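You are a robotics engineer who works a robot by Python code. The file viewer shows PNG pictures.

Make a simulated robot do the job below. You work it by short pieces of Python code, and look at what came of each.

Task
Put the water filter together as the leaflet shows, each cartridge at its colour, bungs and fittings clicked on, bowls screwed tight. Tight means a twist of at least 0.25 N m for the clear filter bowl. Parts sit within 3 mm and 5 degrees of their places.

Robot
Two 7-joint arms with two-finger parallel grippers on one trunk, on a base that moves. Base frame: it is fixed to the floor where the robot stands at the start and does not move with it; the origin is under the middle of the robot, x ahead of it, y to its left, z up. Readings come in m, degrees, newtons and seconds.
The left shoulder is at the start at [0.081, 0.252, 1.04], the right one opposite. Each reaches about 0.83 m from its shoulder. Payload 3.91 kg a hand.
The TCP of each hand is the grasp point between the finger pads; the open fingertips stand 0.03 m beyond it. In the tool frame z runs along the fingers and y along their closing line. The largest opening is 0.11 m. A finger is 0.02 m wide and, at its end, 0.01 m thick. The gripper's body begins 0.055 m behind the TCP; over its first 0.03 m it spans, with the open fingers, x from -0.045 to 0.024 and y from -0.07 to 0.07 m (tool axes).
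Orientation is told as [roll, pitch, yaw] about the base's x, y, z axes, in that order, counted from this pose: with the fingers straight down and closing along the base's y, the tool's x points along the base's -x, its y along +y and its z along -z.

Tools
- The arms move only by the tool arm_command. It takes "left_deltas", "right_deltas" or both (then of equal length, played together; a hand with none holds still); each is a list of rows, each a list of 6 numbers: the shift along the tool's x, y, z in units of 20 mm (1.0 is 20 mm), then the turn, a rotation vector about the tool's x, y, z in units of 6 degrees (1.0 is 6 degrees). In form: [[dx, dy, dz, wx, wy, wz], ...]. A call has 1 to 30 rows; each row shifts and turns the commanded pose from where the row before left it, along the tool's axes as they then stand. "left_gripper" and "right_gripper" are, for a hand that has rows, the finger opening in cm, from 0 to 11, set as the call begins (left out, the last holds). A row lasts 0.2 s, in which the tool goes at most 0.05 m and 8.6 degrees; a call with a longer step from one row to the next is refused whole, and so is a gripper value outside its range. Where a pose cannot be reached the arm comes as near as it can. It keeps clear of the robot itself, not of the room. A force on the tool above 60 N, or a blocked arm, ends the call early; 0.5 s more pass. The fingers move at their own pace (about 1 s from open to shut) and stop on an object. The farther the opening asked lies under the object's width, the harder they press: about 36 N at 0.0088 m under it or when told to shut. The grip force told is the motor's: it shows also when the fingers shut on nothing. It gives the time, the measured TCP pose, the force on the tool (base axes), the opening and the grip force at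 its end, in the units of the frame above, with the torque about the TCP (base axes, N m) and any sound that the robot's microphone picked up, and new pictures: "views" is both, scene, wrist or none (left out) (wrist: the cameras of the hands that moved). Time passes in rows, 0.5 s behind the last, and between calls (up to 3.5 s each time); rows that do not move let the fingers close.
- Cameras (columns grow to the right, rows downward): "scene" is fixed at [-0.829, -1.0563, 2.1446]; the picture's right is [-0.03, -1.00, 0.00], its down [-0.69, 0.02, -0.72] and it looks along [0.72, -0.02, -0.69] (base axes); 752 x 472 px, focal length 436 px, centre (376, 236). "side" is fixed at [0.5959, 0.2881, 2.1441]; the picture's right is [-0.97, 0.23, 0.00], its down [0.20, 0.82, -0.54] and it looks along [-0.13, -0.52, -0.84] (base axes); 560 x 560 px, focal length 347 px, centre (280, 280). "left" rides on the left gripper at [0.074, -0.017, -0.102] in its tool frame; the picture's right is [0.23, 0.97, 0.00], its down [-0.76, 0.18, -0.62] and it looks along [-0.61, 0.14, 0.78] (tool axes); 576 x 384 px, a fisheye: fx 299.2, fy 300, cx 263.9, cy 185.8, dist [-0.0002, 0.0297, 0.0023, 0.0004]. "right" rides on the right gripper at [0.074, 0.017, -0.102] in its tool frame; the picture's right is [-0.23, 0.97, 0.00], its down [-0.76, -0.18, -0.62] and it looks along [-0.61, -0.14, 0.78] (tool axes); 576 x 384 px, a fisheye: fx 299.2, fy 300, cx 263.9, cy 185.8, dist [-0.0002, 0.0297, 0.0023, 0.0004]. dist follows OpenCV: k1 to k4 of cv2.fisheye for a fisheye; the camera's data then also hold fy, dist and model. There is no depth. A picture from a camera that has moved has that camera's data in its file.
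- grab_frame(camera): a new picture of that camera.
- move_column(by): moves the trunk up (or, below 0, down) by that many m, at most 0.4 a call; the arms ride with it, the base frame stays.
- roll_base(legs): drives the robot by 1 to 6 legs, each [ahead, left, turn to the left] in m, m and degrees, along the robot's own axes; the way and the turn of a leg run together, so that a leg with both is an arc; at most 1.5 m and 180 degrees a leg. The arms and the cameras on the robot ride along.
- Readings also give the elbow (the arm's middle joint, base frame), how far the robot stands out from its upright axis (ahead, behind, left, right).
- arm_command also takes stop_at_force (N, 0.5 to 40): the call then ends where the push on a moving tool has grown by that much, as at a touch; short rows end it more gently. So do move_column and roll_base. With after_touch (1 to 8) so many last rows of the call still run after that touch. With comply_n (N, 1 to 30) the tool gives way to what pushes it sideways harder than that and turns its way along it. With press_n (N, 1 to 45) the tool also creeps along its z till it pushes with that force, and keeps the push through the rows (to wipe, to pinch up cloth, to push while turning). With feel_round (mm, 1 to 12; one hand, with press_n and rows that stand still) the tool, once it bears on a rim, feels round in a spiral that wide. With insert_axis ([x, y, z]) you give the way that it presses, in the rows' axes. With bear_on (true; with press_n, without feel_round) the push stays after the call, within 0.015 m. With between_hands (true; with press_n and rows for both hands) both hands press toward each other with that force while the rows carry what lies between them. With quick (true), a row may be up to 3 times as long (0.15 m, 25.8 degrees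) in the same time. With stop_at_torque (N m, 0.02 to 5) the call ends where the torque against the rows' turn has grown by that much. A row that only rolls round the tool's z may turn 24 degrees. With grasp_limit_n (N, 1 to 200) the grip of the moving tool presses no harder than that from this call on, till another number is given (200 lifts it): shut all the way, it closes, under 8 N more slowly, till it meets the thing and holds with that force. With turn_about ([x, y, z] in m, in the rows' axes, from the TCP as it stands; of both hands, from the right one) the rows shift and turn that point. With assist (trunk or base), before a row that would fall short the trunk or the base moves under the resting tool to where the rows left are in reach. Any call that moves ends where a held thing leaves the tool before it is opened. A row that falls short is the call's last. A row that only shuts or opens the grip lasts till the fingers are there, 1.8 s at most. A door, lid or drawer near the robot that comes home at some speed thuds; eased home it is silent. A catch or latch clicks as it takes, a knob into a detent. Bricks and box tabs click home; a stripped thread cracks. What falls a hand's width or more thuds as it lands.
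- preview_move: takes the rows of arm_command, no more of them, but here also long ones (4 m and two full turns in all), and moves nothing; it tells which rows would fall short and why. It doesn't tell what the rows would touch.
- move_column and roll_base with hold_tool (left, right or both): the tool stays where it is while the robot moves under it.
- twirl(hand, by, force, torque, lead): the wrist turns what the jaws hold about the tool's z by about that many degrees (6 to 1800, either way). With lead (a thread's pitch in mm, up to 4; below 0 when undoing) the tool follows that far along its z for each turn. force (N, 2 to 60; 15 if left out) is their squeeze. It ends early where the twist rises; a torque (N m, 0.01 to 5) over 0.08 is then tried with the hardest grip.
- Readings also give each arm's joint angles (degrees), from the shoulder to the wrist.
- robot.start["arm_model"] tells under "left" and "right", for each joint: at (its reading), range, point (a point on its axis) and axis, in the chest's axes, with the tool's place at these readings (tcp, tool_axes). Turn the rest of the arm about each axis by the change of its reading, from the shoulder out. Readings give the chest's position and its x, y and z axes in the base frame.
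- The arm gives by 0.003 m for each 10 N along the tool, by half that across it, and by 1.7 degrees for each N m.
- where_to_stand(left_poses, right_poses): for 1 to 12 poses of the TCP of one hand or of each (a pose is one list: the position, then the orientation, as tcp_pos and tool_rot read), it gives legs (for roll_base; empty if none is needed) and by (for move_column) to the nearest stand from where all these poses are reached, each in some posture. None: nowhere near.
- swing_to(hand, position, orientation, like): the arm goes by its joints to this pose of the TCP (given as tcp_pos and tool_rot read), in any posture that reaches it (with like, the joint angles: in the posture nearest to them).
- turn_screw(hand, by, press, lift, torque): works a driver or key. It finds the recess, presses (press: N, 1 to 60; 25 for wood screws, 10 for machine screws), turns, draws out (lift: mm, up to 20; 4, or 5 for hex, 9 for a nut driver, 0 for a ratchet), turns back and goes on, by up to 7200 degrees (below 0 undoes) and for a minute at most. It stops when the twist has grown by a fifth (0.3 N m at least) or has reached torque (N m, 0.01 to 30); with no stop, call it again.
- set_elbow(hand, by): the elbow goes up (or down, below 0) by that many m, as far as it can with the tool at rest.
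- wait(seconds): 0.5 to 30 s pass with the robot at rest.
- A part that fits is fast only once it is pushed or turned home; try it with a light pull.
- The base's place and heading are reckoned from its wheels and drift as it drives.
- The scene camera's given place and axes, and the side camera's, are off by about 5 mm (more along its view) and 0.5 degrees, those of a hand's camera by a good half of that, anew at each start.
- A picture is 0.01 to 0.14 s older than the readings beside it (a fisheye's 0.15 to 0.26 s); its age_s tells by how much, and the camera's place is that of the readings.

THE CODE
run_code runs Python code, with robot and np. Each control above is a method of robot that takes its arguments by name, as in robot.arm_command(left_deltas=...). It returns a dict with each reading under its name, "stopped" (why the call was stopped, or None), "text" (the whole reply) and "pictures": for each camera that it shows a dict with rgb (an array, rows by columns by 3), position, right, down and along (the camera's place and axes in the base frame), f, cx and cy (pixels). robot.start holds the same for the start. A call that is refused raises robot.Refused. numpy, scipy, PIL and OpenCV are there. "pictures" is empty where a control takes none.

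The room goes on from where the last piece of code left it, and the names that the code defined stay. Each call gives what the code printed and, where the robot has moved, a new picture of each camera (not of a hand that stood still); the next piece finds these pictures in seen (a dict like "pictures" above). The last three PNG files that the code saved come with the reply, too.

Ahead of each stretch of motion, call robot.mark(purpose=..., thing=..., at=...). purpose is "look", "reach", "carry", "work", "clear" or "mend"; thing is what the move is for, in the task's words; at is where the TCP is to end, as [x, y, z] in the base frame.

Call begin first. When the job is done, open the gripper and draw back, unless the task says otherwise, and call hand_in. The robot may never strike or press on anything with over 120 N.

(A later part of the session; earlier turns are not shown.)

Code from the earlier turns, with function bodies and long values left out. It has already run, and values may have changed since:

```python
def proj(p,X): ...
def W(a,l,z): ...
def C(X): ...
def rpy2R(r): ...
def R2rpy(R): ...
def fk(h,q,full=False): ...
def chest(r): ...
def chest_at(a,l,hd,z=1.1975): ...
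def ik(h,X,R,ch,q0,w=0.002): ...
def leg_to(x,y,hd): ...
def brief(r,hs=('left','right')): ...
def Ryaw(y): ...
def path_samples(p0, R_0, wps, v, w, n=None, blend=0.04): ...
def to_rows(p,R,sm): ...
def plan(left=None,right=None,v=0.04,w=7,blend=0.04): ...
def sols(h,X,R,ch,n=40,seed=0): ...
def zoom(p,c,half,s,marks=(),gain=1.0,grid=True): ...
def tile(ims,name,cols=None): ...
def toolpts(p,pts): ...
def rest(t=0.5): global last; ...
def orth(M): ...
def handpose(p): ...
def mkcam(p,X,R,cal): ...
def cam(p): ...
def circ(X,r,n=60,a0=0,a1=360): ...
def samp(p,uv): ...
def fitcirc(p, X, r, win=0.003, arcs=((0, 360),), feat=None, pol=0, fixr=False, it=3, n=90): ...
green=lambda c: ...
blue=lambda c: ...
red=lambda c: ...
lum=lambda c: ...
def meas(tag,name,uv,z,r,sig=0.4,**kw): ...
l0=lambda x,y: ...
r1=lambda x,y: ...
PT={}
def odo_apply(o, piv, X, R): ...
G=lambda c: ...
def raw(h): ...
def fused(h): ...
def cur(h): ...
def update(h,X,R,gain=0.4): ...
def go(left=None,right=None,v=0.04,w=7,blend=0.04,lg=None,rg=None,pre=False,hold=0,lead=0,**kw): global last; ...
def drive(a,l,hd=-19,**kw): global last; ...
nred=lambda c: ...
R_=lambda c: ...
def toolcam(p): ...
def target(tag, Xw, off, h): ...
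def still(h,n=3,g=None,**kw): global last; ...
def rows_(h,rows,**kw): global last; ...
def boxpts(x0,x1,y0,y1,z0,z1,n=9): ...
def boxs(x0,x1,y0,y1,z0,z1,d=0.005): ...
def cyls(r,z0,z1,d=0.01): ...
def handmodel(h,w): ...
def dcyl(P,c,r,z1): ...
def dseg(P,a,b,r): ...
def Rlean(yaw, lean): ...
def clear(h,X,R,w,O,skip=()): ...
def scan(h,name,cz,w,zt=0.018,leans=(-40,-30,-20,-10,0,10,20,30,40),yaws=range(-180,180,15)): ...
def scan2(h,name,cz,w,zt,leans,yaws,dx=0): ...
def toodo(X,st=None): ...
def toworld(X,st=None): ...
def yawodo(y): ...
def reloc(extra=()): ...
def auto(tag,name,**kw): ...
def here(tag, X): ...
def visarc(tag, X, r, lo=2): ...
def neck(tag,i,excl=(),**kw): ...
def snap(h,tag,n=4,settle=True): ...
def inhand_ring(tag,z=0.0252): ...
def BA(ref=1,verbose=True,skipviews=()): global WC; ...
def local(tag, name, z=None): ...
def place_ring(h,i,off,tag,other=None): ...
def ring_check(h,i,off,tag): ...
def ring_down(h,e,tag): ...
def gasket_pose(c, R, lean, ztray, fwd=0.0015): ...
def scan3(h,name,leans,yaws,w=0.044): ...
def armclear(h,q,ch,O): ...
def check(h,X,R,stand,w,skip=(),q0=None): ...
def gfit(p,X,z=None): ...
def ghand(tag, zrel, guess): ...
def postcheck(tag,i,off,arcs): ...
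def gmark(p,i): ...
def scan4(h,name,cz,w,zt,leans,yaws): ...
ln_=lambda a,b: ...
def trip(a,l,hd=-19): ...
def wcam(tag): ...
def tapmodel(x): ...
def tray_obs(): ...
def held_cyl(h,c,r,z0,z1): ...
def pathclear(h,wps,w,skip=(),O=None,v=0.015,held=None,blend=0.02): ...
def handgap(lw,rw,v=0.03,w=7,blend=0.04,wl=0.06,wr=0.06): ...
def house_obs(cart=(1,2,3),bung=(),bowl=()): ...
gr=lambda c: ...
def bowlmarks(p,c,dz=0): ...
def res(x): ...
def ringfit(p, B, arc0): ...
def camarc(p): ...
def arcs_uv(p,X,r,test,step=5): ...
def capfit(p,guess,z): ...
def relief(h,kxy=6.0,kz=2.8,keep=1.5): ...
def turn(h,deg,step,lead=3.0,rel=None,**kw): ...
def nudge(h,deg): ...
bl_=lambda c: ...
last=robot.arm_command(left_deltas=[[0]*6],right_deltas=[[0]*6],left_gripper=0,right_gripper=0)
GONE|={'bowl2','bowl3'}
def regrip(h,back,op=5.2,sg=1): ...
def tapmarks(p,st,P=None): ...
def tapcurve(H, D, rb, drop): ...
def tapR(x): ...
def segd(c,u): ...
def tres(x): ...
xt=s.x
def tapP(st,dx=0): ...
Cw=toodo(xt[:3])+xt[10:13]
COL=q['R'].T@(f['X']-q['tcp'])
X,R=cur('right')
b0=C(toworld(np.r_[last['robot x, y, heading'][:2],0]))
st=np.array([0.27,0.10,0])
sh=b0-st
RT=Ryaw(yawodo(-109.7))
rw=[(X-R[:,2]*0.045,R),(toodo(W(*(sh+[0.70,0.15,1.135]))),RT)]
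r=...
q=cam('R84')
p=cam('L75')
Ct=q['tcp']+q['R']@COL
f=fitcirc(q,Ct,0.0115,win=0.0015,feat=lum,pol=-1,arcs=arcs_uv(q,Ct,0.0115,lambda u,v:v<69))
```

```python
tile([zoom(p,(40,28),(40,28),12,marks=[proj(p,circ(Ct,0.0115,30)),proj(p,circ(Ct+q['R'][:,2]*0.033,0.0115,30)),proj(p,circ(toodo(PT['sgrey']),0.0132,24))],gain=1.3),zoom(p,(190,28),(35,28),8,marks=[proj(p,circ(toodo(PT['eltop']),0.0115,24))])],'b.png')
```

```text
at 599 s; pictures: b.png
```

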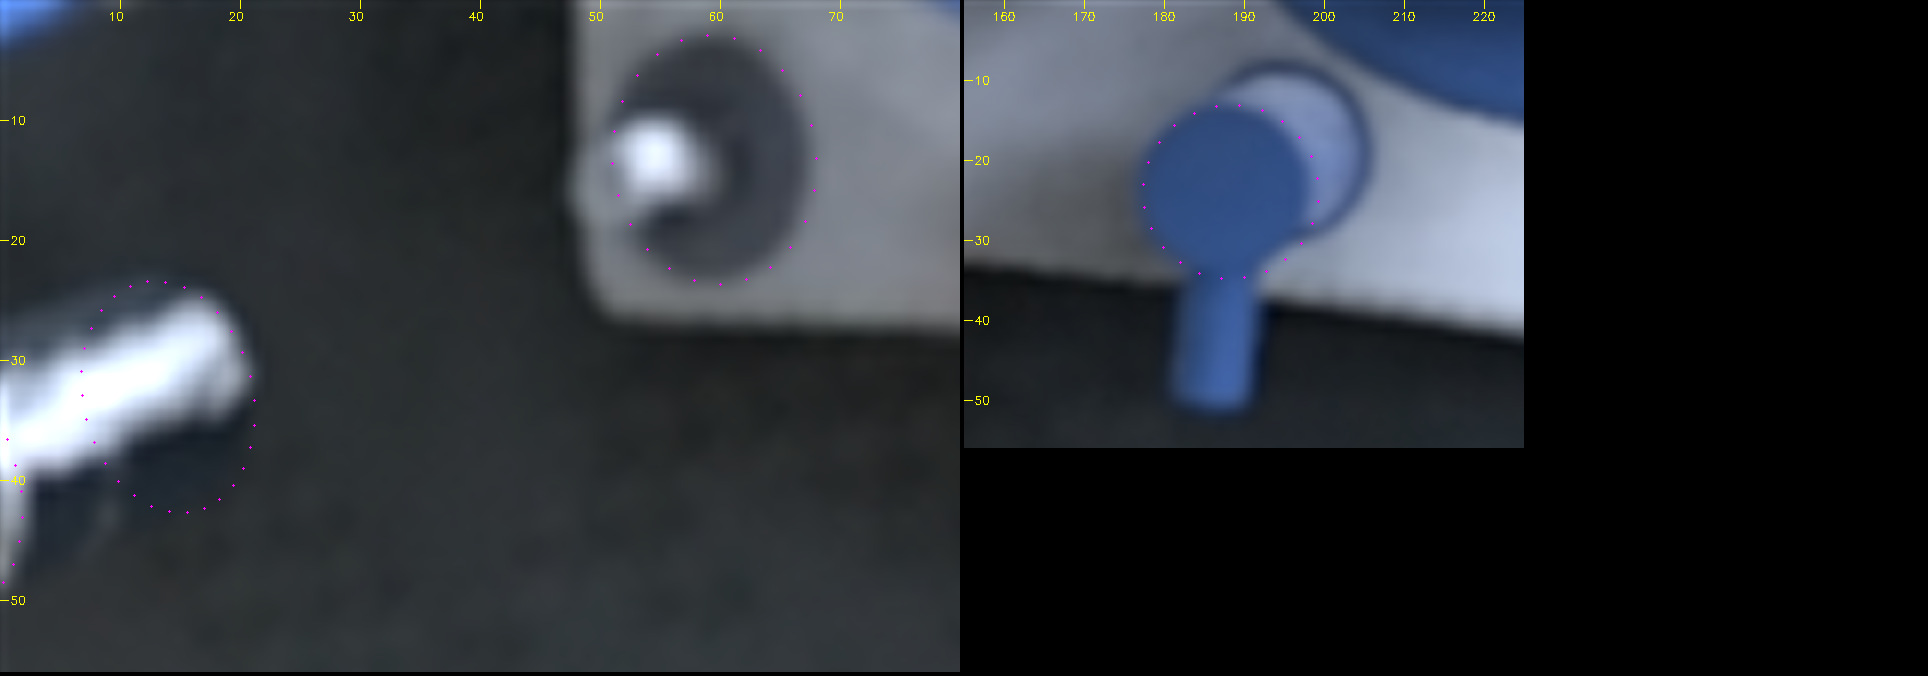

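```python
MOUTH=np.array([0.0020,-0.0006,0.1923])
X,R=cur('right'); S_=local('R84','sgrey'); RT=Ryaw(-107.0)
Xh=np.r_[S_[:2],0.917]-RT@MOUTH
rw=[(Xh+[0,0,0.012],RT),(Xh,RT)]
r=go(right=rw+[(Xh-[0,0,0.035],RT)],v=0.012,blend=0.008,pre=True)
if 'every row' in r['text']:
    robot.mark(purpose='carry',thing='tap',at=[float(x) for x in Xh-[0,0,0.025]])
    r=go(right=rw,v=0.012,blend=0.008)
    q=snap('right','R85'); p=snap('left','L76'); M=q['tcp']+q['R']@MOUTH; sg=toodo(PT['sgrey']); print(C(M),(C(sg-M)*1000).round(1))
    tile([zoom(q,(262,52),(32,30),12,marks=[proj(q,circ(np.r_[M[:2],0.8916],0.0132,30)),proj(q,circ(q['tcp']+q['R']@COL,0.0115,20))],gain=1.5),zoom(p,(48,22),(32,22),12,marks=[proj(p,circ(M,0.0115,30)),proj(p,circ(sg,0.0132,24))],gain=1.2)],'b.png')
```

```text
9 rows: every row is in reach
t 600.0 stopped: None base [0.2847, -0.0122, -15.9] chest z 1.2044
  right C [0.6827 0.1847 1.1088] rot [-0.3, 0.1, -106.9] F [0.1, 0.1, -0.3] T [0.05, 0.01, -0.03] w 0.0088 gf 35.6 q [120.1, 0.3, -84.4, 86.7, -79.7, 96.0, -1.6]
  * right joints allow a turn about the tool's z of [190.0, -170.0]
  * stops so far 2
  err right [-1.1 -0.5 -0.1] mm [0.19 0.21 0.15]
[0.6811 0.1867 0.9173] [  1.7   0.1 -25.7]
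at 601 s; pictures: scene, right, side, b.png
```

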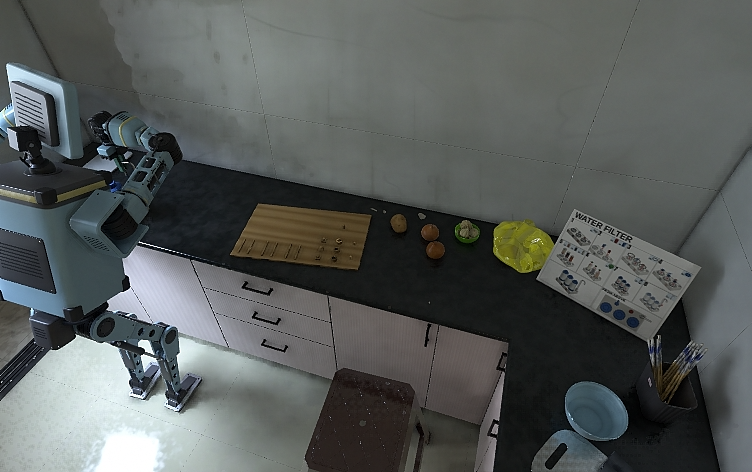

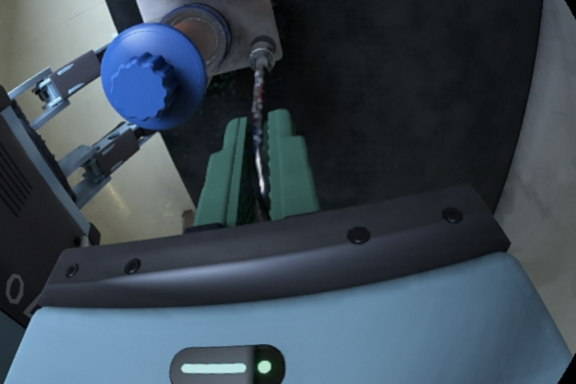

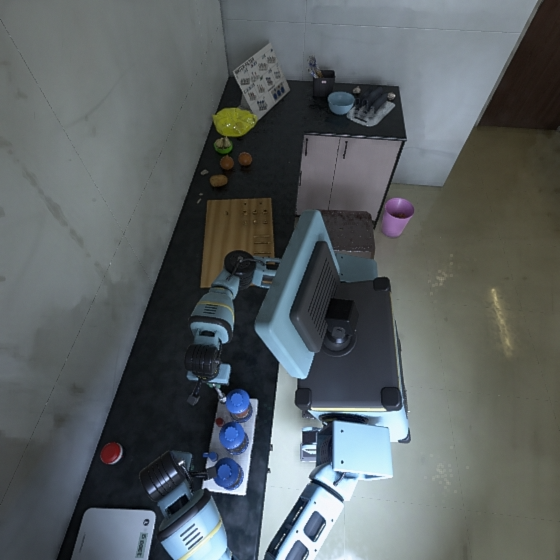

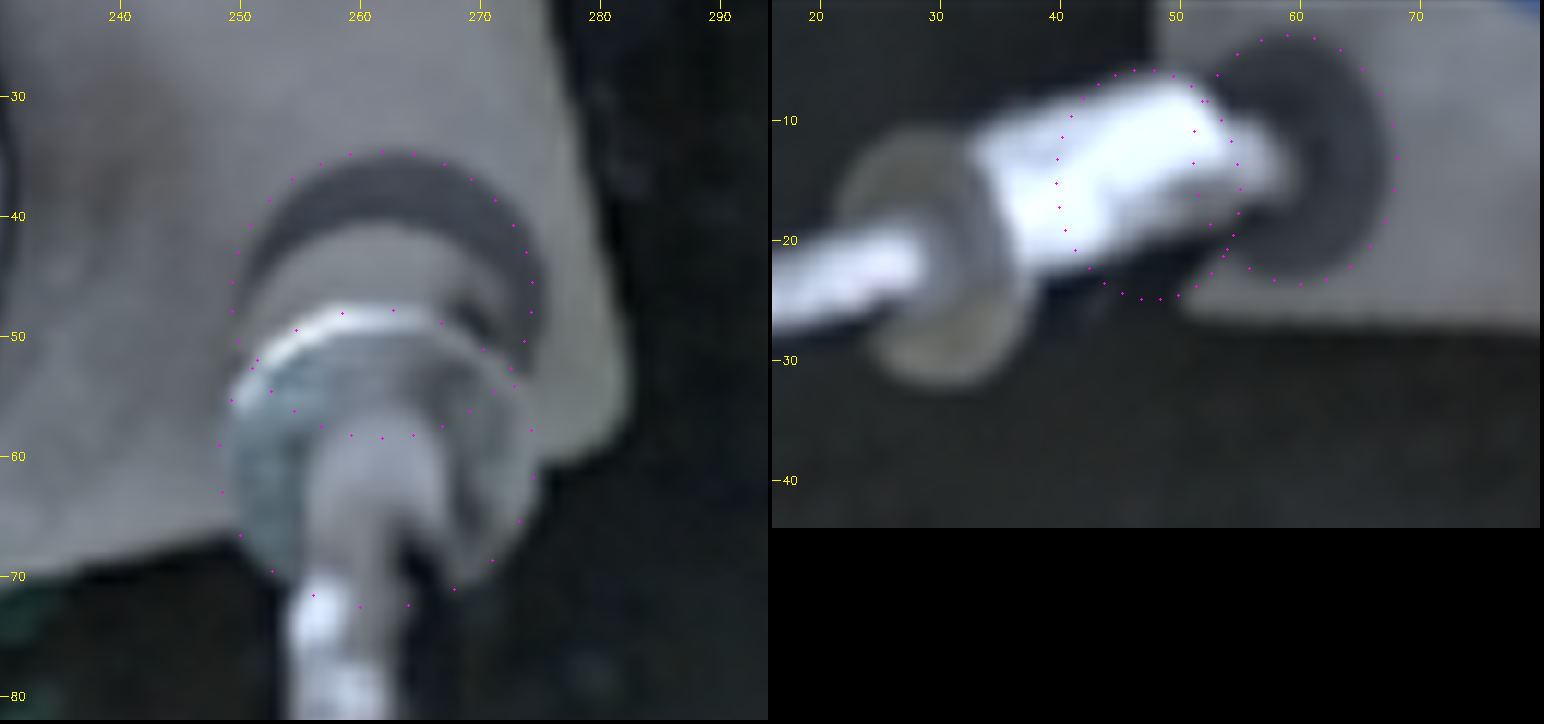

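```python
f=fitcirc(q,sg,0.0132,win=0.002,feat=lum,pol=1,arcs=arcs_uv(q,sg,0.0132,lambda u,v:v<49),fixr=True)
fm=fitcirc(q,M,0.0115,win=0.002,feat=lum,pol=-1,arcs=arcs_uv(q,M,0.0115,lambda u,v:v<45),fixr=True)
e=(f['X']-M)*[1,1,0]; print('barb - mouth',(C(e)*1000).round(1),f['med'],'mouth seen',(C(fm['X']-M)*1000).round(1),fm['med'])
e=e-(fm['X']-M)*[0.5,0.5,0]
X,R=cur('right')
r=go(right=[(X+e+[0,0,-0.003],RT),(X+e+[0,0,-0.028],RT)],v=0.0025,blend=0.002,stop_at_force=5)
q=snap('right','R86'); p=snap('left','L77'); M=q['tcp']+q['R']@MOUTH; print('mouth',C(M))
tile([zoom(q,(262,52),(32,30),12,marks=[proj(q,circ(np.r_[M[:2],0.8916],0.0132,30)),proj(q,circ(q['tcp']+q['R']@COL,0.0115,20))],gain=1.5),zoom(p,(48,22),(32,22),12,gain=1.2)],'b.png')
```

```text
barb - mouth [ 1.2 -0.4 -0. ] 0.12207839486373141 mouth seen [ 0.1 -0.1  0. ] 0.12947094348846144
t 603.9 stopped: stopped in row 13 (right hand): the force on the tool changed by as much as was asked; the commanded pose now lies on the row's line, as far along as the tool got base [0.2847, -0.0122, -15.9] chest z 1.2044
  right C [0.6821 0.1837 1.0848] rot [0.1, 0.1, -107.2] F [-2.9, -0.6, 0.6] T [0.15, 0.01, 0.0] w 0.0088 gf 36.1 q [118.0, 0.7, -86.3, 88.2, -82.0, 93.9, -0.6]
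  * right joints allow a turn about the tool's z of [190.0, -170.0]
  * heard snap
  * stops so far 2
  * stopped in row 13 (right hand) the force on the tool changed by as much as was asked; the commanded pose now lies on the row's line, as far along as the tool got
  err right [-1.7 -0.2  3.3] mm [ 0.1  -0.16 -0.21]
mouth [0.6821 0.1866 0.8922]
at 604 s; pictures: scene, right, side, b.png
```

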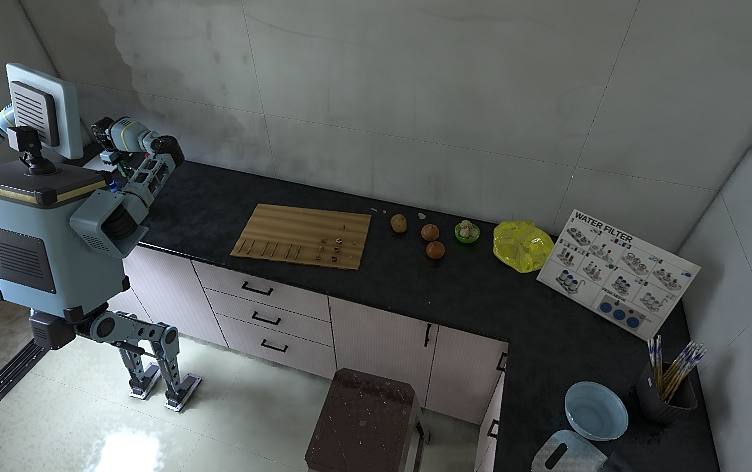

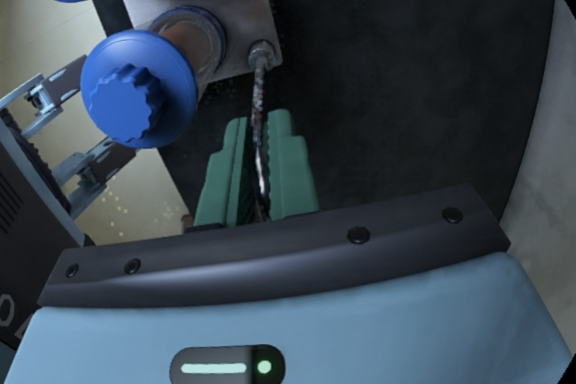

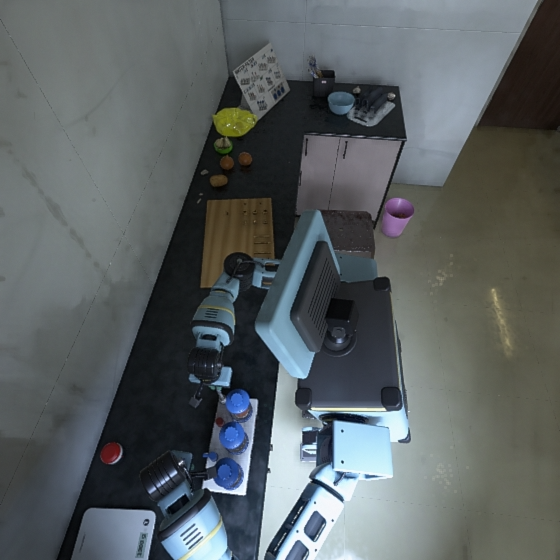

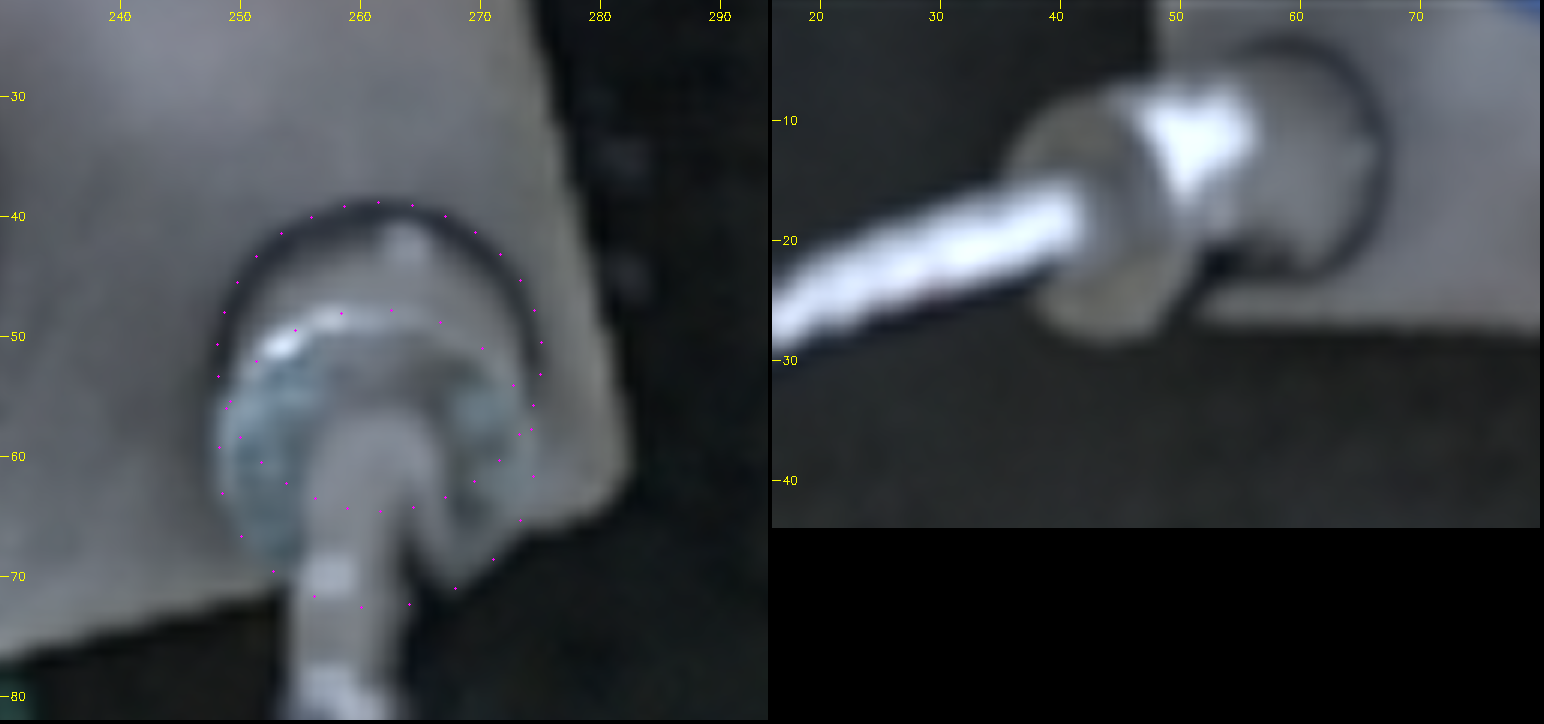

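```python
z0=last['right_tcp_pos'][2]
robot.mark(purpose='work',thing='tap',at=[float(x) for x in cur('right')[0]+[0,0,0.002]])
r=rows_('right',[[0,0,-0.05,0,0,0]]*2+[[0]*6]*3)
print('rose',r['right_tcp_pos'][2]-z0,r['right_mean force'])
p2=snap('left','L78',settle=False)
tile([zoom(p,(48,22),(32,22),12,gain=1.2),zoom(p2,(48,22),(32,22),12,gain=1.2)],'b.png')
```

```text
t 605.4 stopped: None base [0.2847, -0.0122, -15.9] chest z 1.2044
  right C [0.6821 0.1837 1.0848] rot [0.1, 0.1, -107.2] F [-3.5, 0.9, -4.6] T [0.13, -0.06, -0.03] w 0.0088 gf 36.2 q [118.0, 0.8, -86.3, 88.3, -81.9, 93.9, -0.6]
  * left_mean force [-0.06, -0.04, 0.14]
  * right_mean force [-2.84, -0.84, -4.41]
  * right joints allow a turn about the tool's z of [190.0, -170.0]
  * stops so far 2
rose 0.0 [-2.84, -0.84, -4.41]
at 605 s; pictures: scene, side, b.png
```

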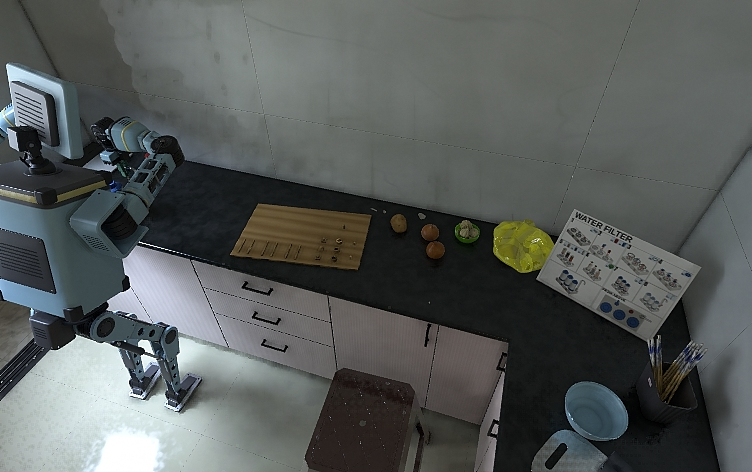

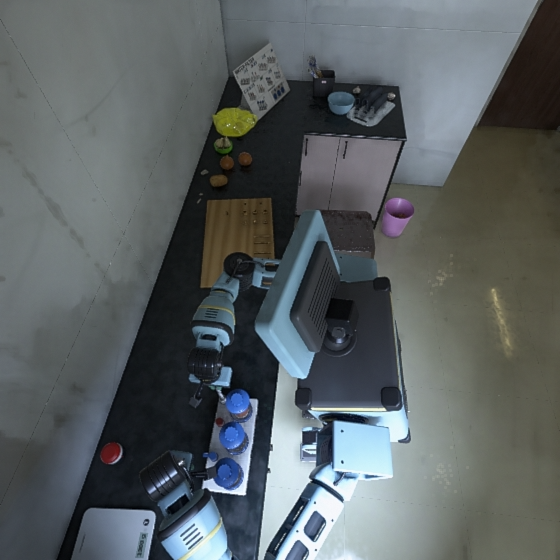

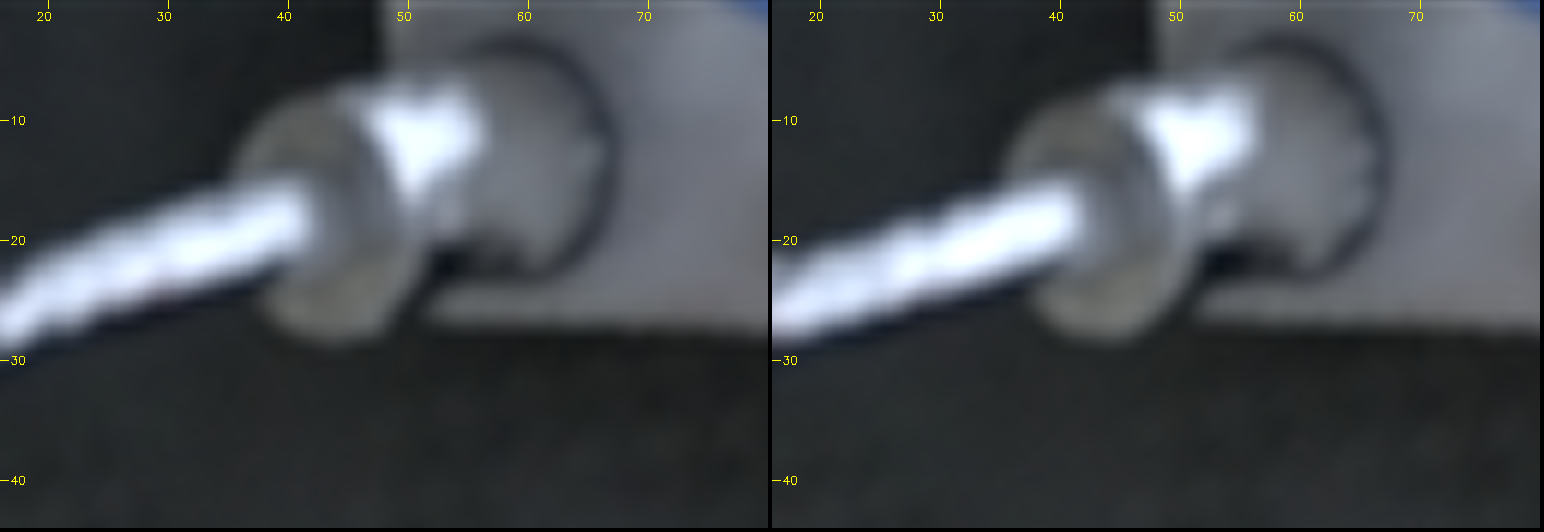

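```python
X,R=cur('right')
print(X, C(X))
tgt=toodo(W(0.66,0.09,1.18))
print(tgt)
print(go(right=[(X+np.array([0,0,0.07]),R),(tgt,R)], rg=4.0, lead=3, pre=True))
```

```text
[ 0.7051 -0.0481  1.0845] [0.6824 0.1841 1.0845]
[ 0.656  -0.1272  1.18  ]
9 rows: every row is in reach
{'stopped': None, 'text': 'every row is in reach', 'every row is in reach': '', 'pictures': {}}
at 605 s; pictures: scene, side
```

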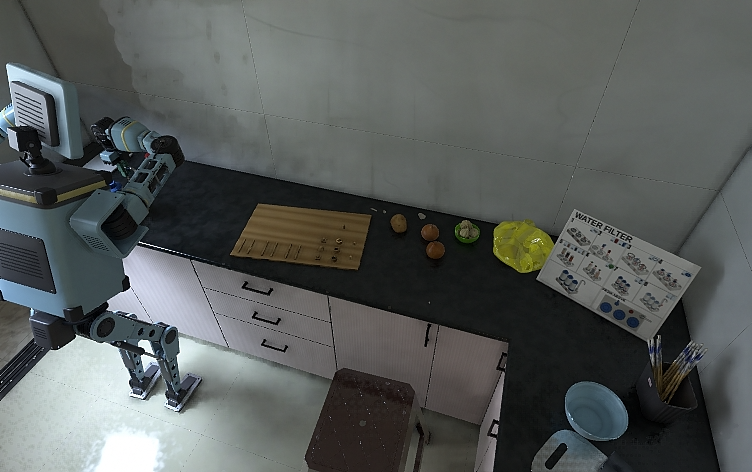

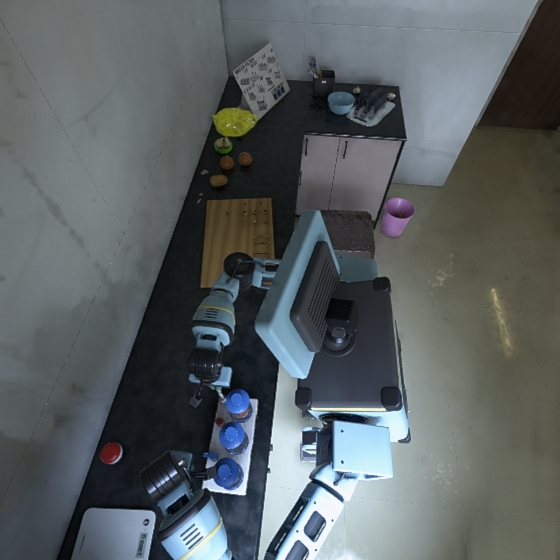

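```python
robot.mark(purpose='clear',thing='tap',at=[float(v) for v in tgt])
r=go(right=[(X+np.array([0,0,0.07]),R),(tgt,R)], rg=3.6, lead=3, v=0.03)
print(r['text'])
```

```text
t 608.6 stopped: None base [0.2847, -0.0122, -15.9] chest z 1.2047
  right C [0.6623 0.0939 1.1816] rot [0.2, 0.3, -107.2] F [0.3, 0.6, 0.0] T [0.01, 0.01, 0.0] w 0.0359 gf 0.0 q [128.0, 15.1, -80.0, 100.8, -69.9, 100.3, 0.4]
  * right joints allow a turn about the tool's z of [200.0, -170.0]
  * stops so far 2
  err right [0.2 0.9 1.3] mm [ 0.14 -0.16  0.  ]
time_s: 608.6
left_tcp_pos: [0.7964, 0.1982, 1.1346]
left_tool_rot: [0.1, -0.1, -17.9]
left_contact_force: [0.6, 0.2, -0.4]
left_torque: [0.01, -0.06, 0.01]
left_grip_width: 0.056
left_grip_force: 0.0
left_joint angles: [118.2, 63.6, -78.0, 109.3, -79.9, 107.0, -134.3]
left_elbow: [0.6432, 0.447, 1.23]
right_tcp_pos: [0.6568, -0.1268, 1.1816]
right_tool_rot: [0.2, 0.3, -107.2]
right_contact_force: [0.3, 0.6, 0.0]
right_torque: [0.01, 0.01, 0.0]
right_grip_width: 0.0359
right_grip_force: 0.0
right_joint angles: [128.0, 15.1, -80.0, 100.8, -69.9, 100.3, 0.4]
right_elbow: [0.5421, -0.4081, 1.306]
right joints allow a turn about the tool's z of: [200.0, -170.0]
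trunk travel left (down, up): [-0.455, 0.059]
robot x, y, heading: [0.2847, -0.0122, -15.9]
stands out: [0.488, 0.28, 0.609, 0.369]
chest position: [0.31, -0.0184, 1.2047]
chest axes: [[0.9045, -0.2572, -0.3402], [0.2736, 0.9619, 0.0002], [0.3272, -0.0932, 0.9404]]
stops so far: 2
at 609 s; pictures: scene, right, side
```

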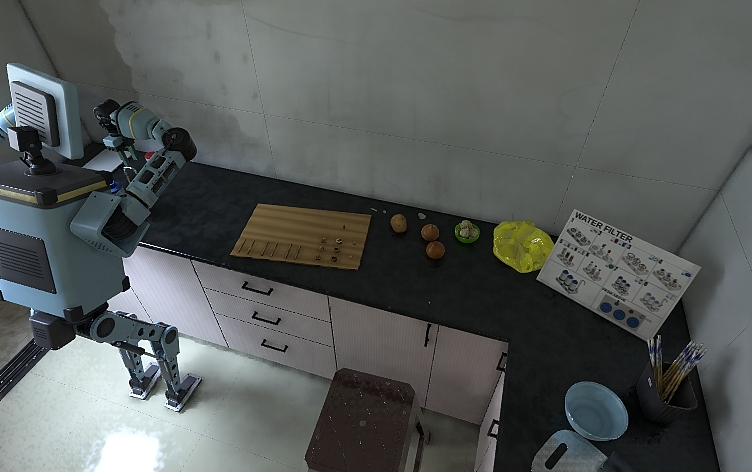

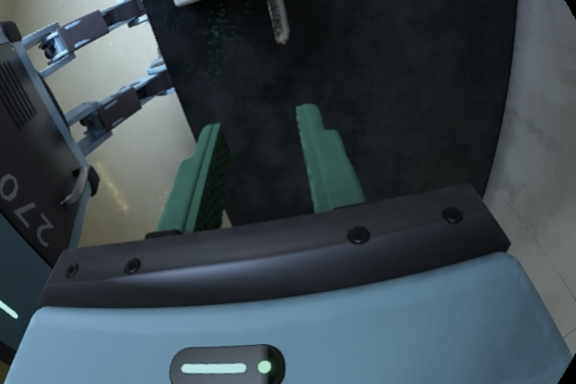

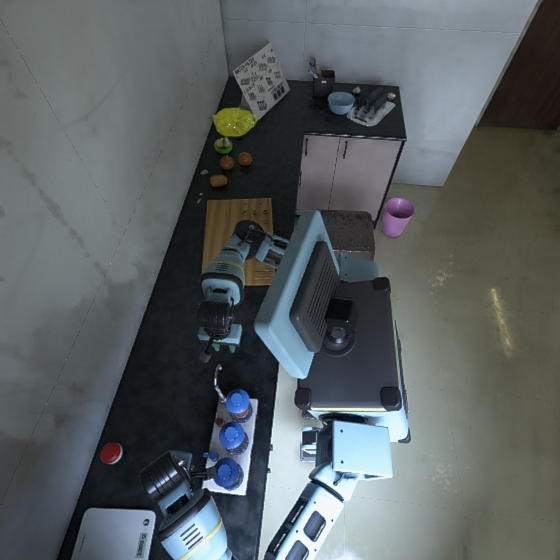

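```python
import cv2
from PIL import Image
ims=[robot.grab_frame(camera='side') for _ in range(6)]
def rgb(r):
    return r['pictures'][list(r['pictures'])[0]]['rgb'] if 'pictures' in r else r['rgb']
a=np.mean([rgb(r).astype(float) for r in ims],0)
c=a[350:510,170:290]
c=cv2.resize(np.clip(255*(c/255)**0.75,0,255).astype(np.uint8),None,fx=6,fy=6,interpolation=cv2.INTER_CUBIC)
Image.fromarray(c).save('final_side.png')
l=rgb(robot.grab_frame(camera='left'))
Image.fromarray(cv2.resize(l,None,fx=2,fy=2,interpolation=cv2.INTER_CUBIC)).save('final_left.png')
s=np.mean([rgb(robot.grab_frame(camera='scene')).astype(float) for _ in range(4)],0)
c=s[195:350,525:715]
Image.fromarray(cv2.resize(c.astype(np.uint8),None,fx=6,fy=6,interpolation=cv2.INTER_CUBIC)).save('final_leaf.png')
```

```text
at 609 s; pictures: final_side.png, final_left.png, final_leaf.png
```

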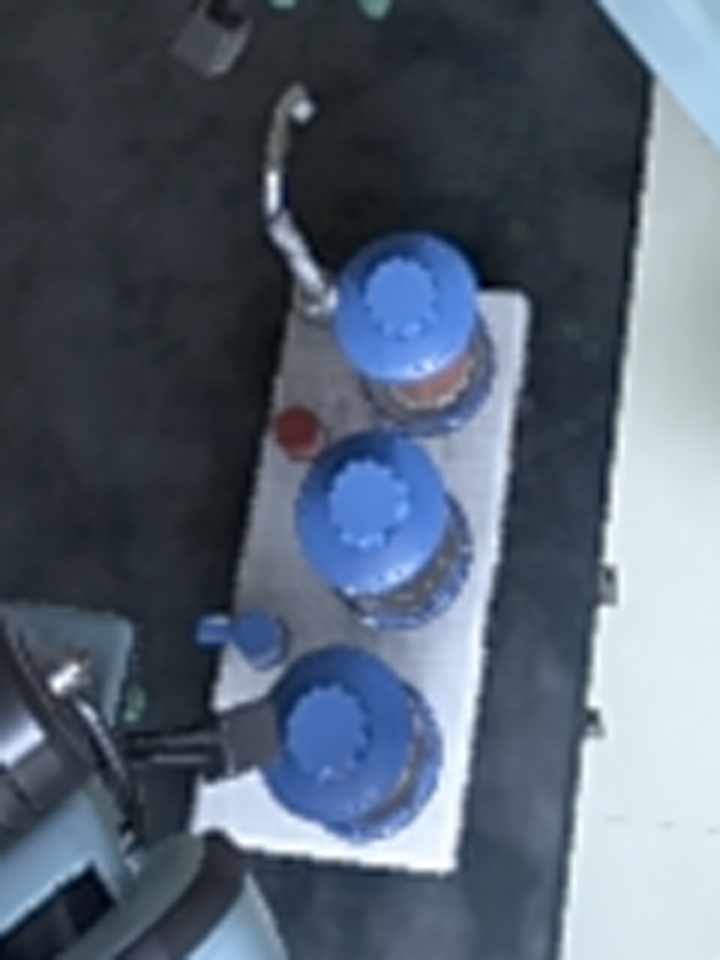

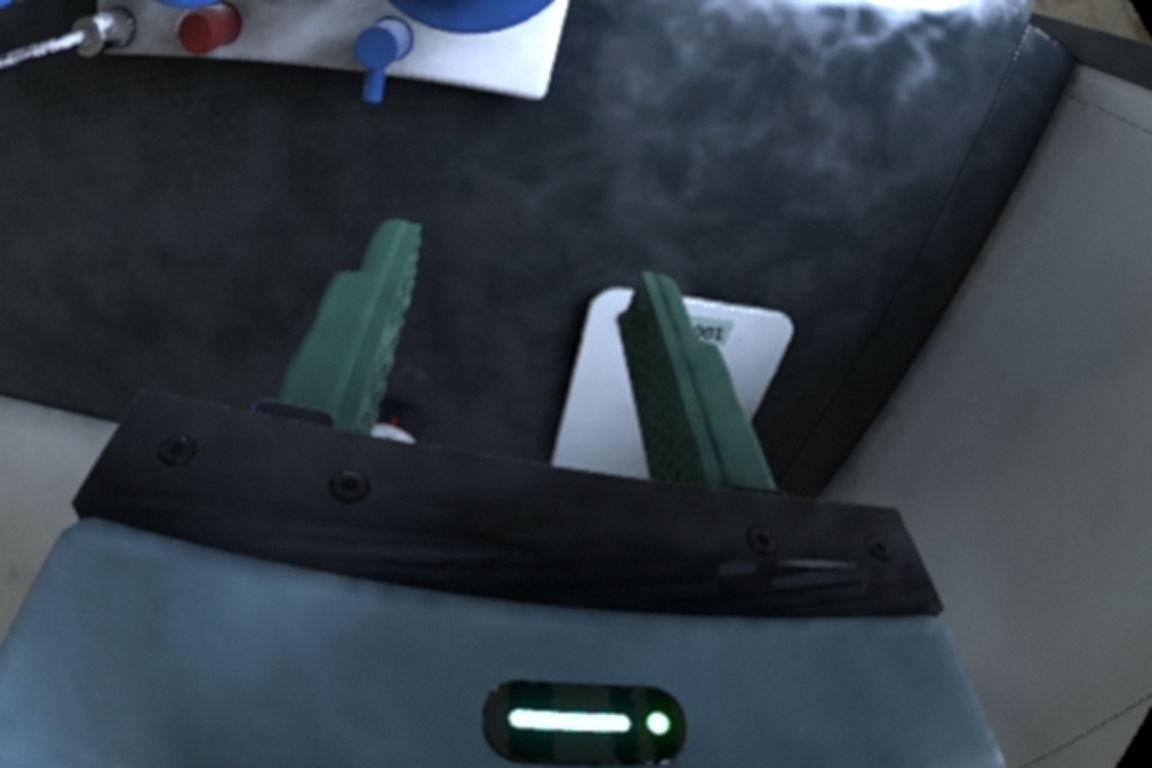

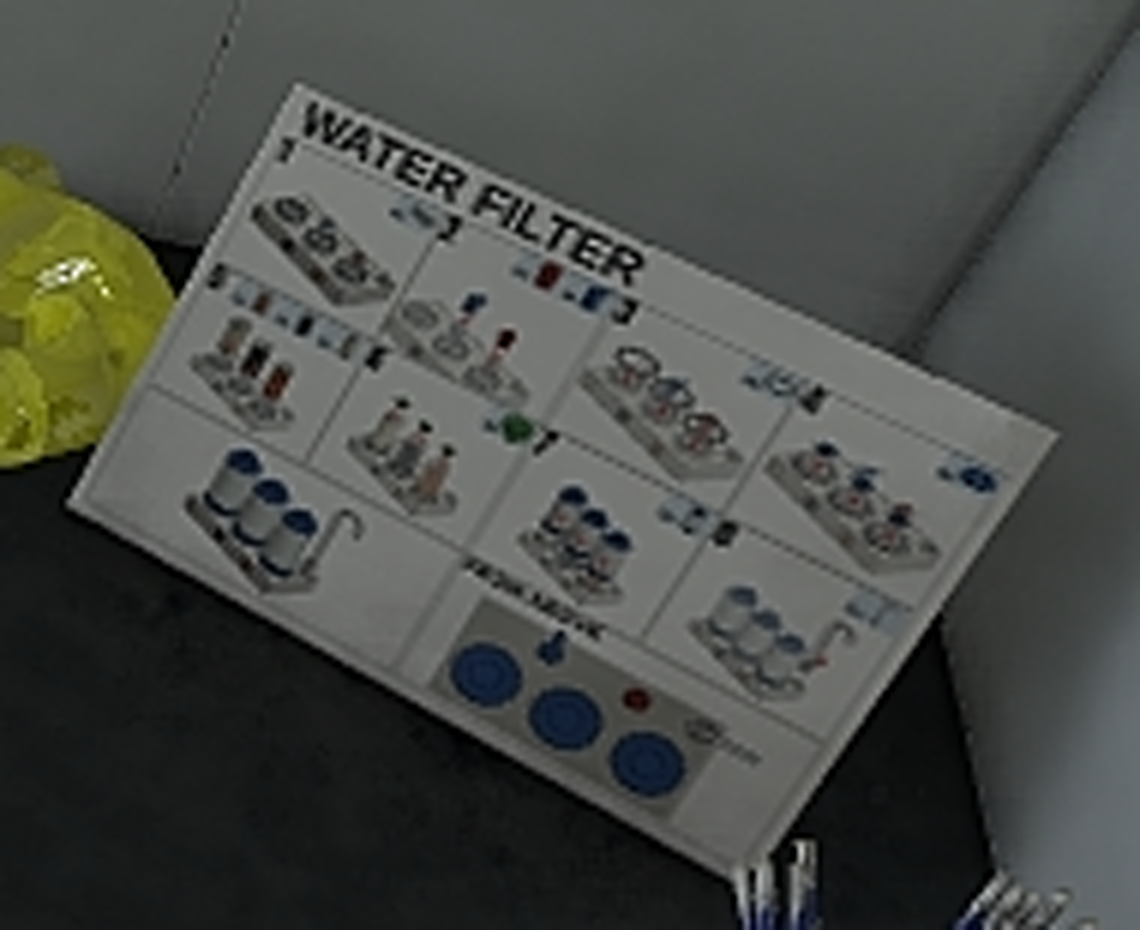

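Request:
hand_in()

```text
Handed in.
```

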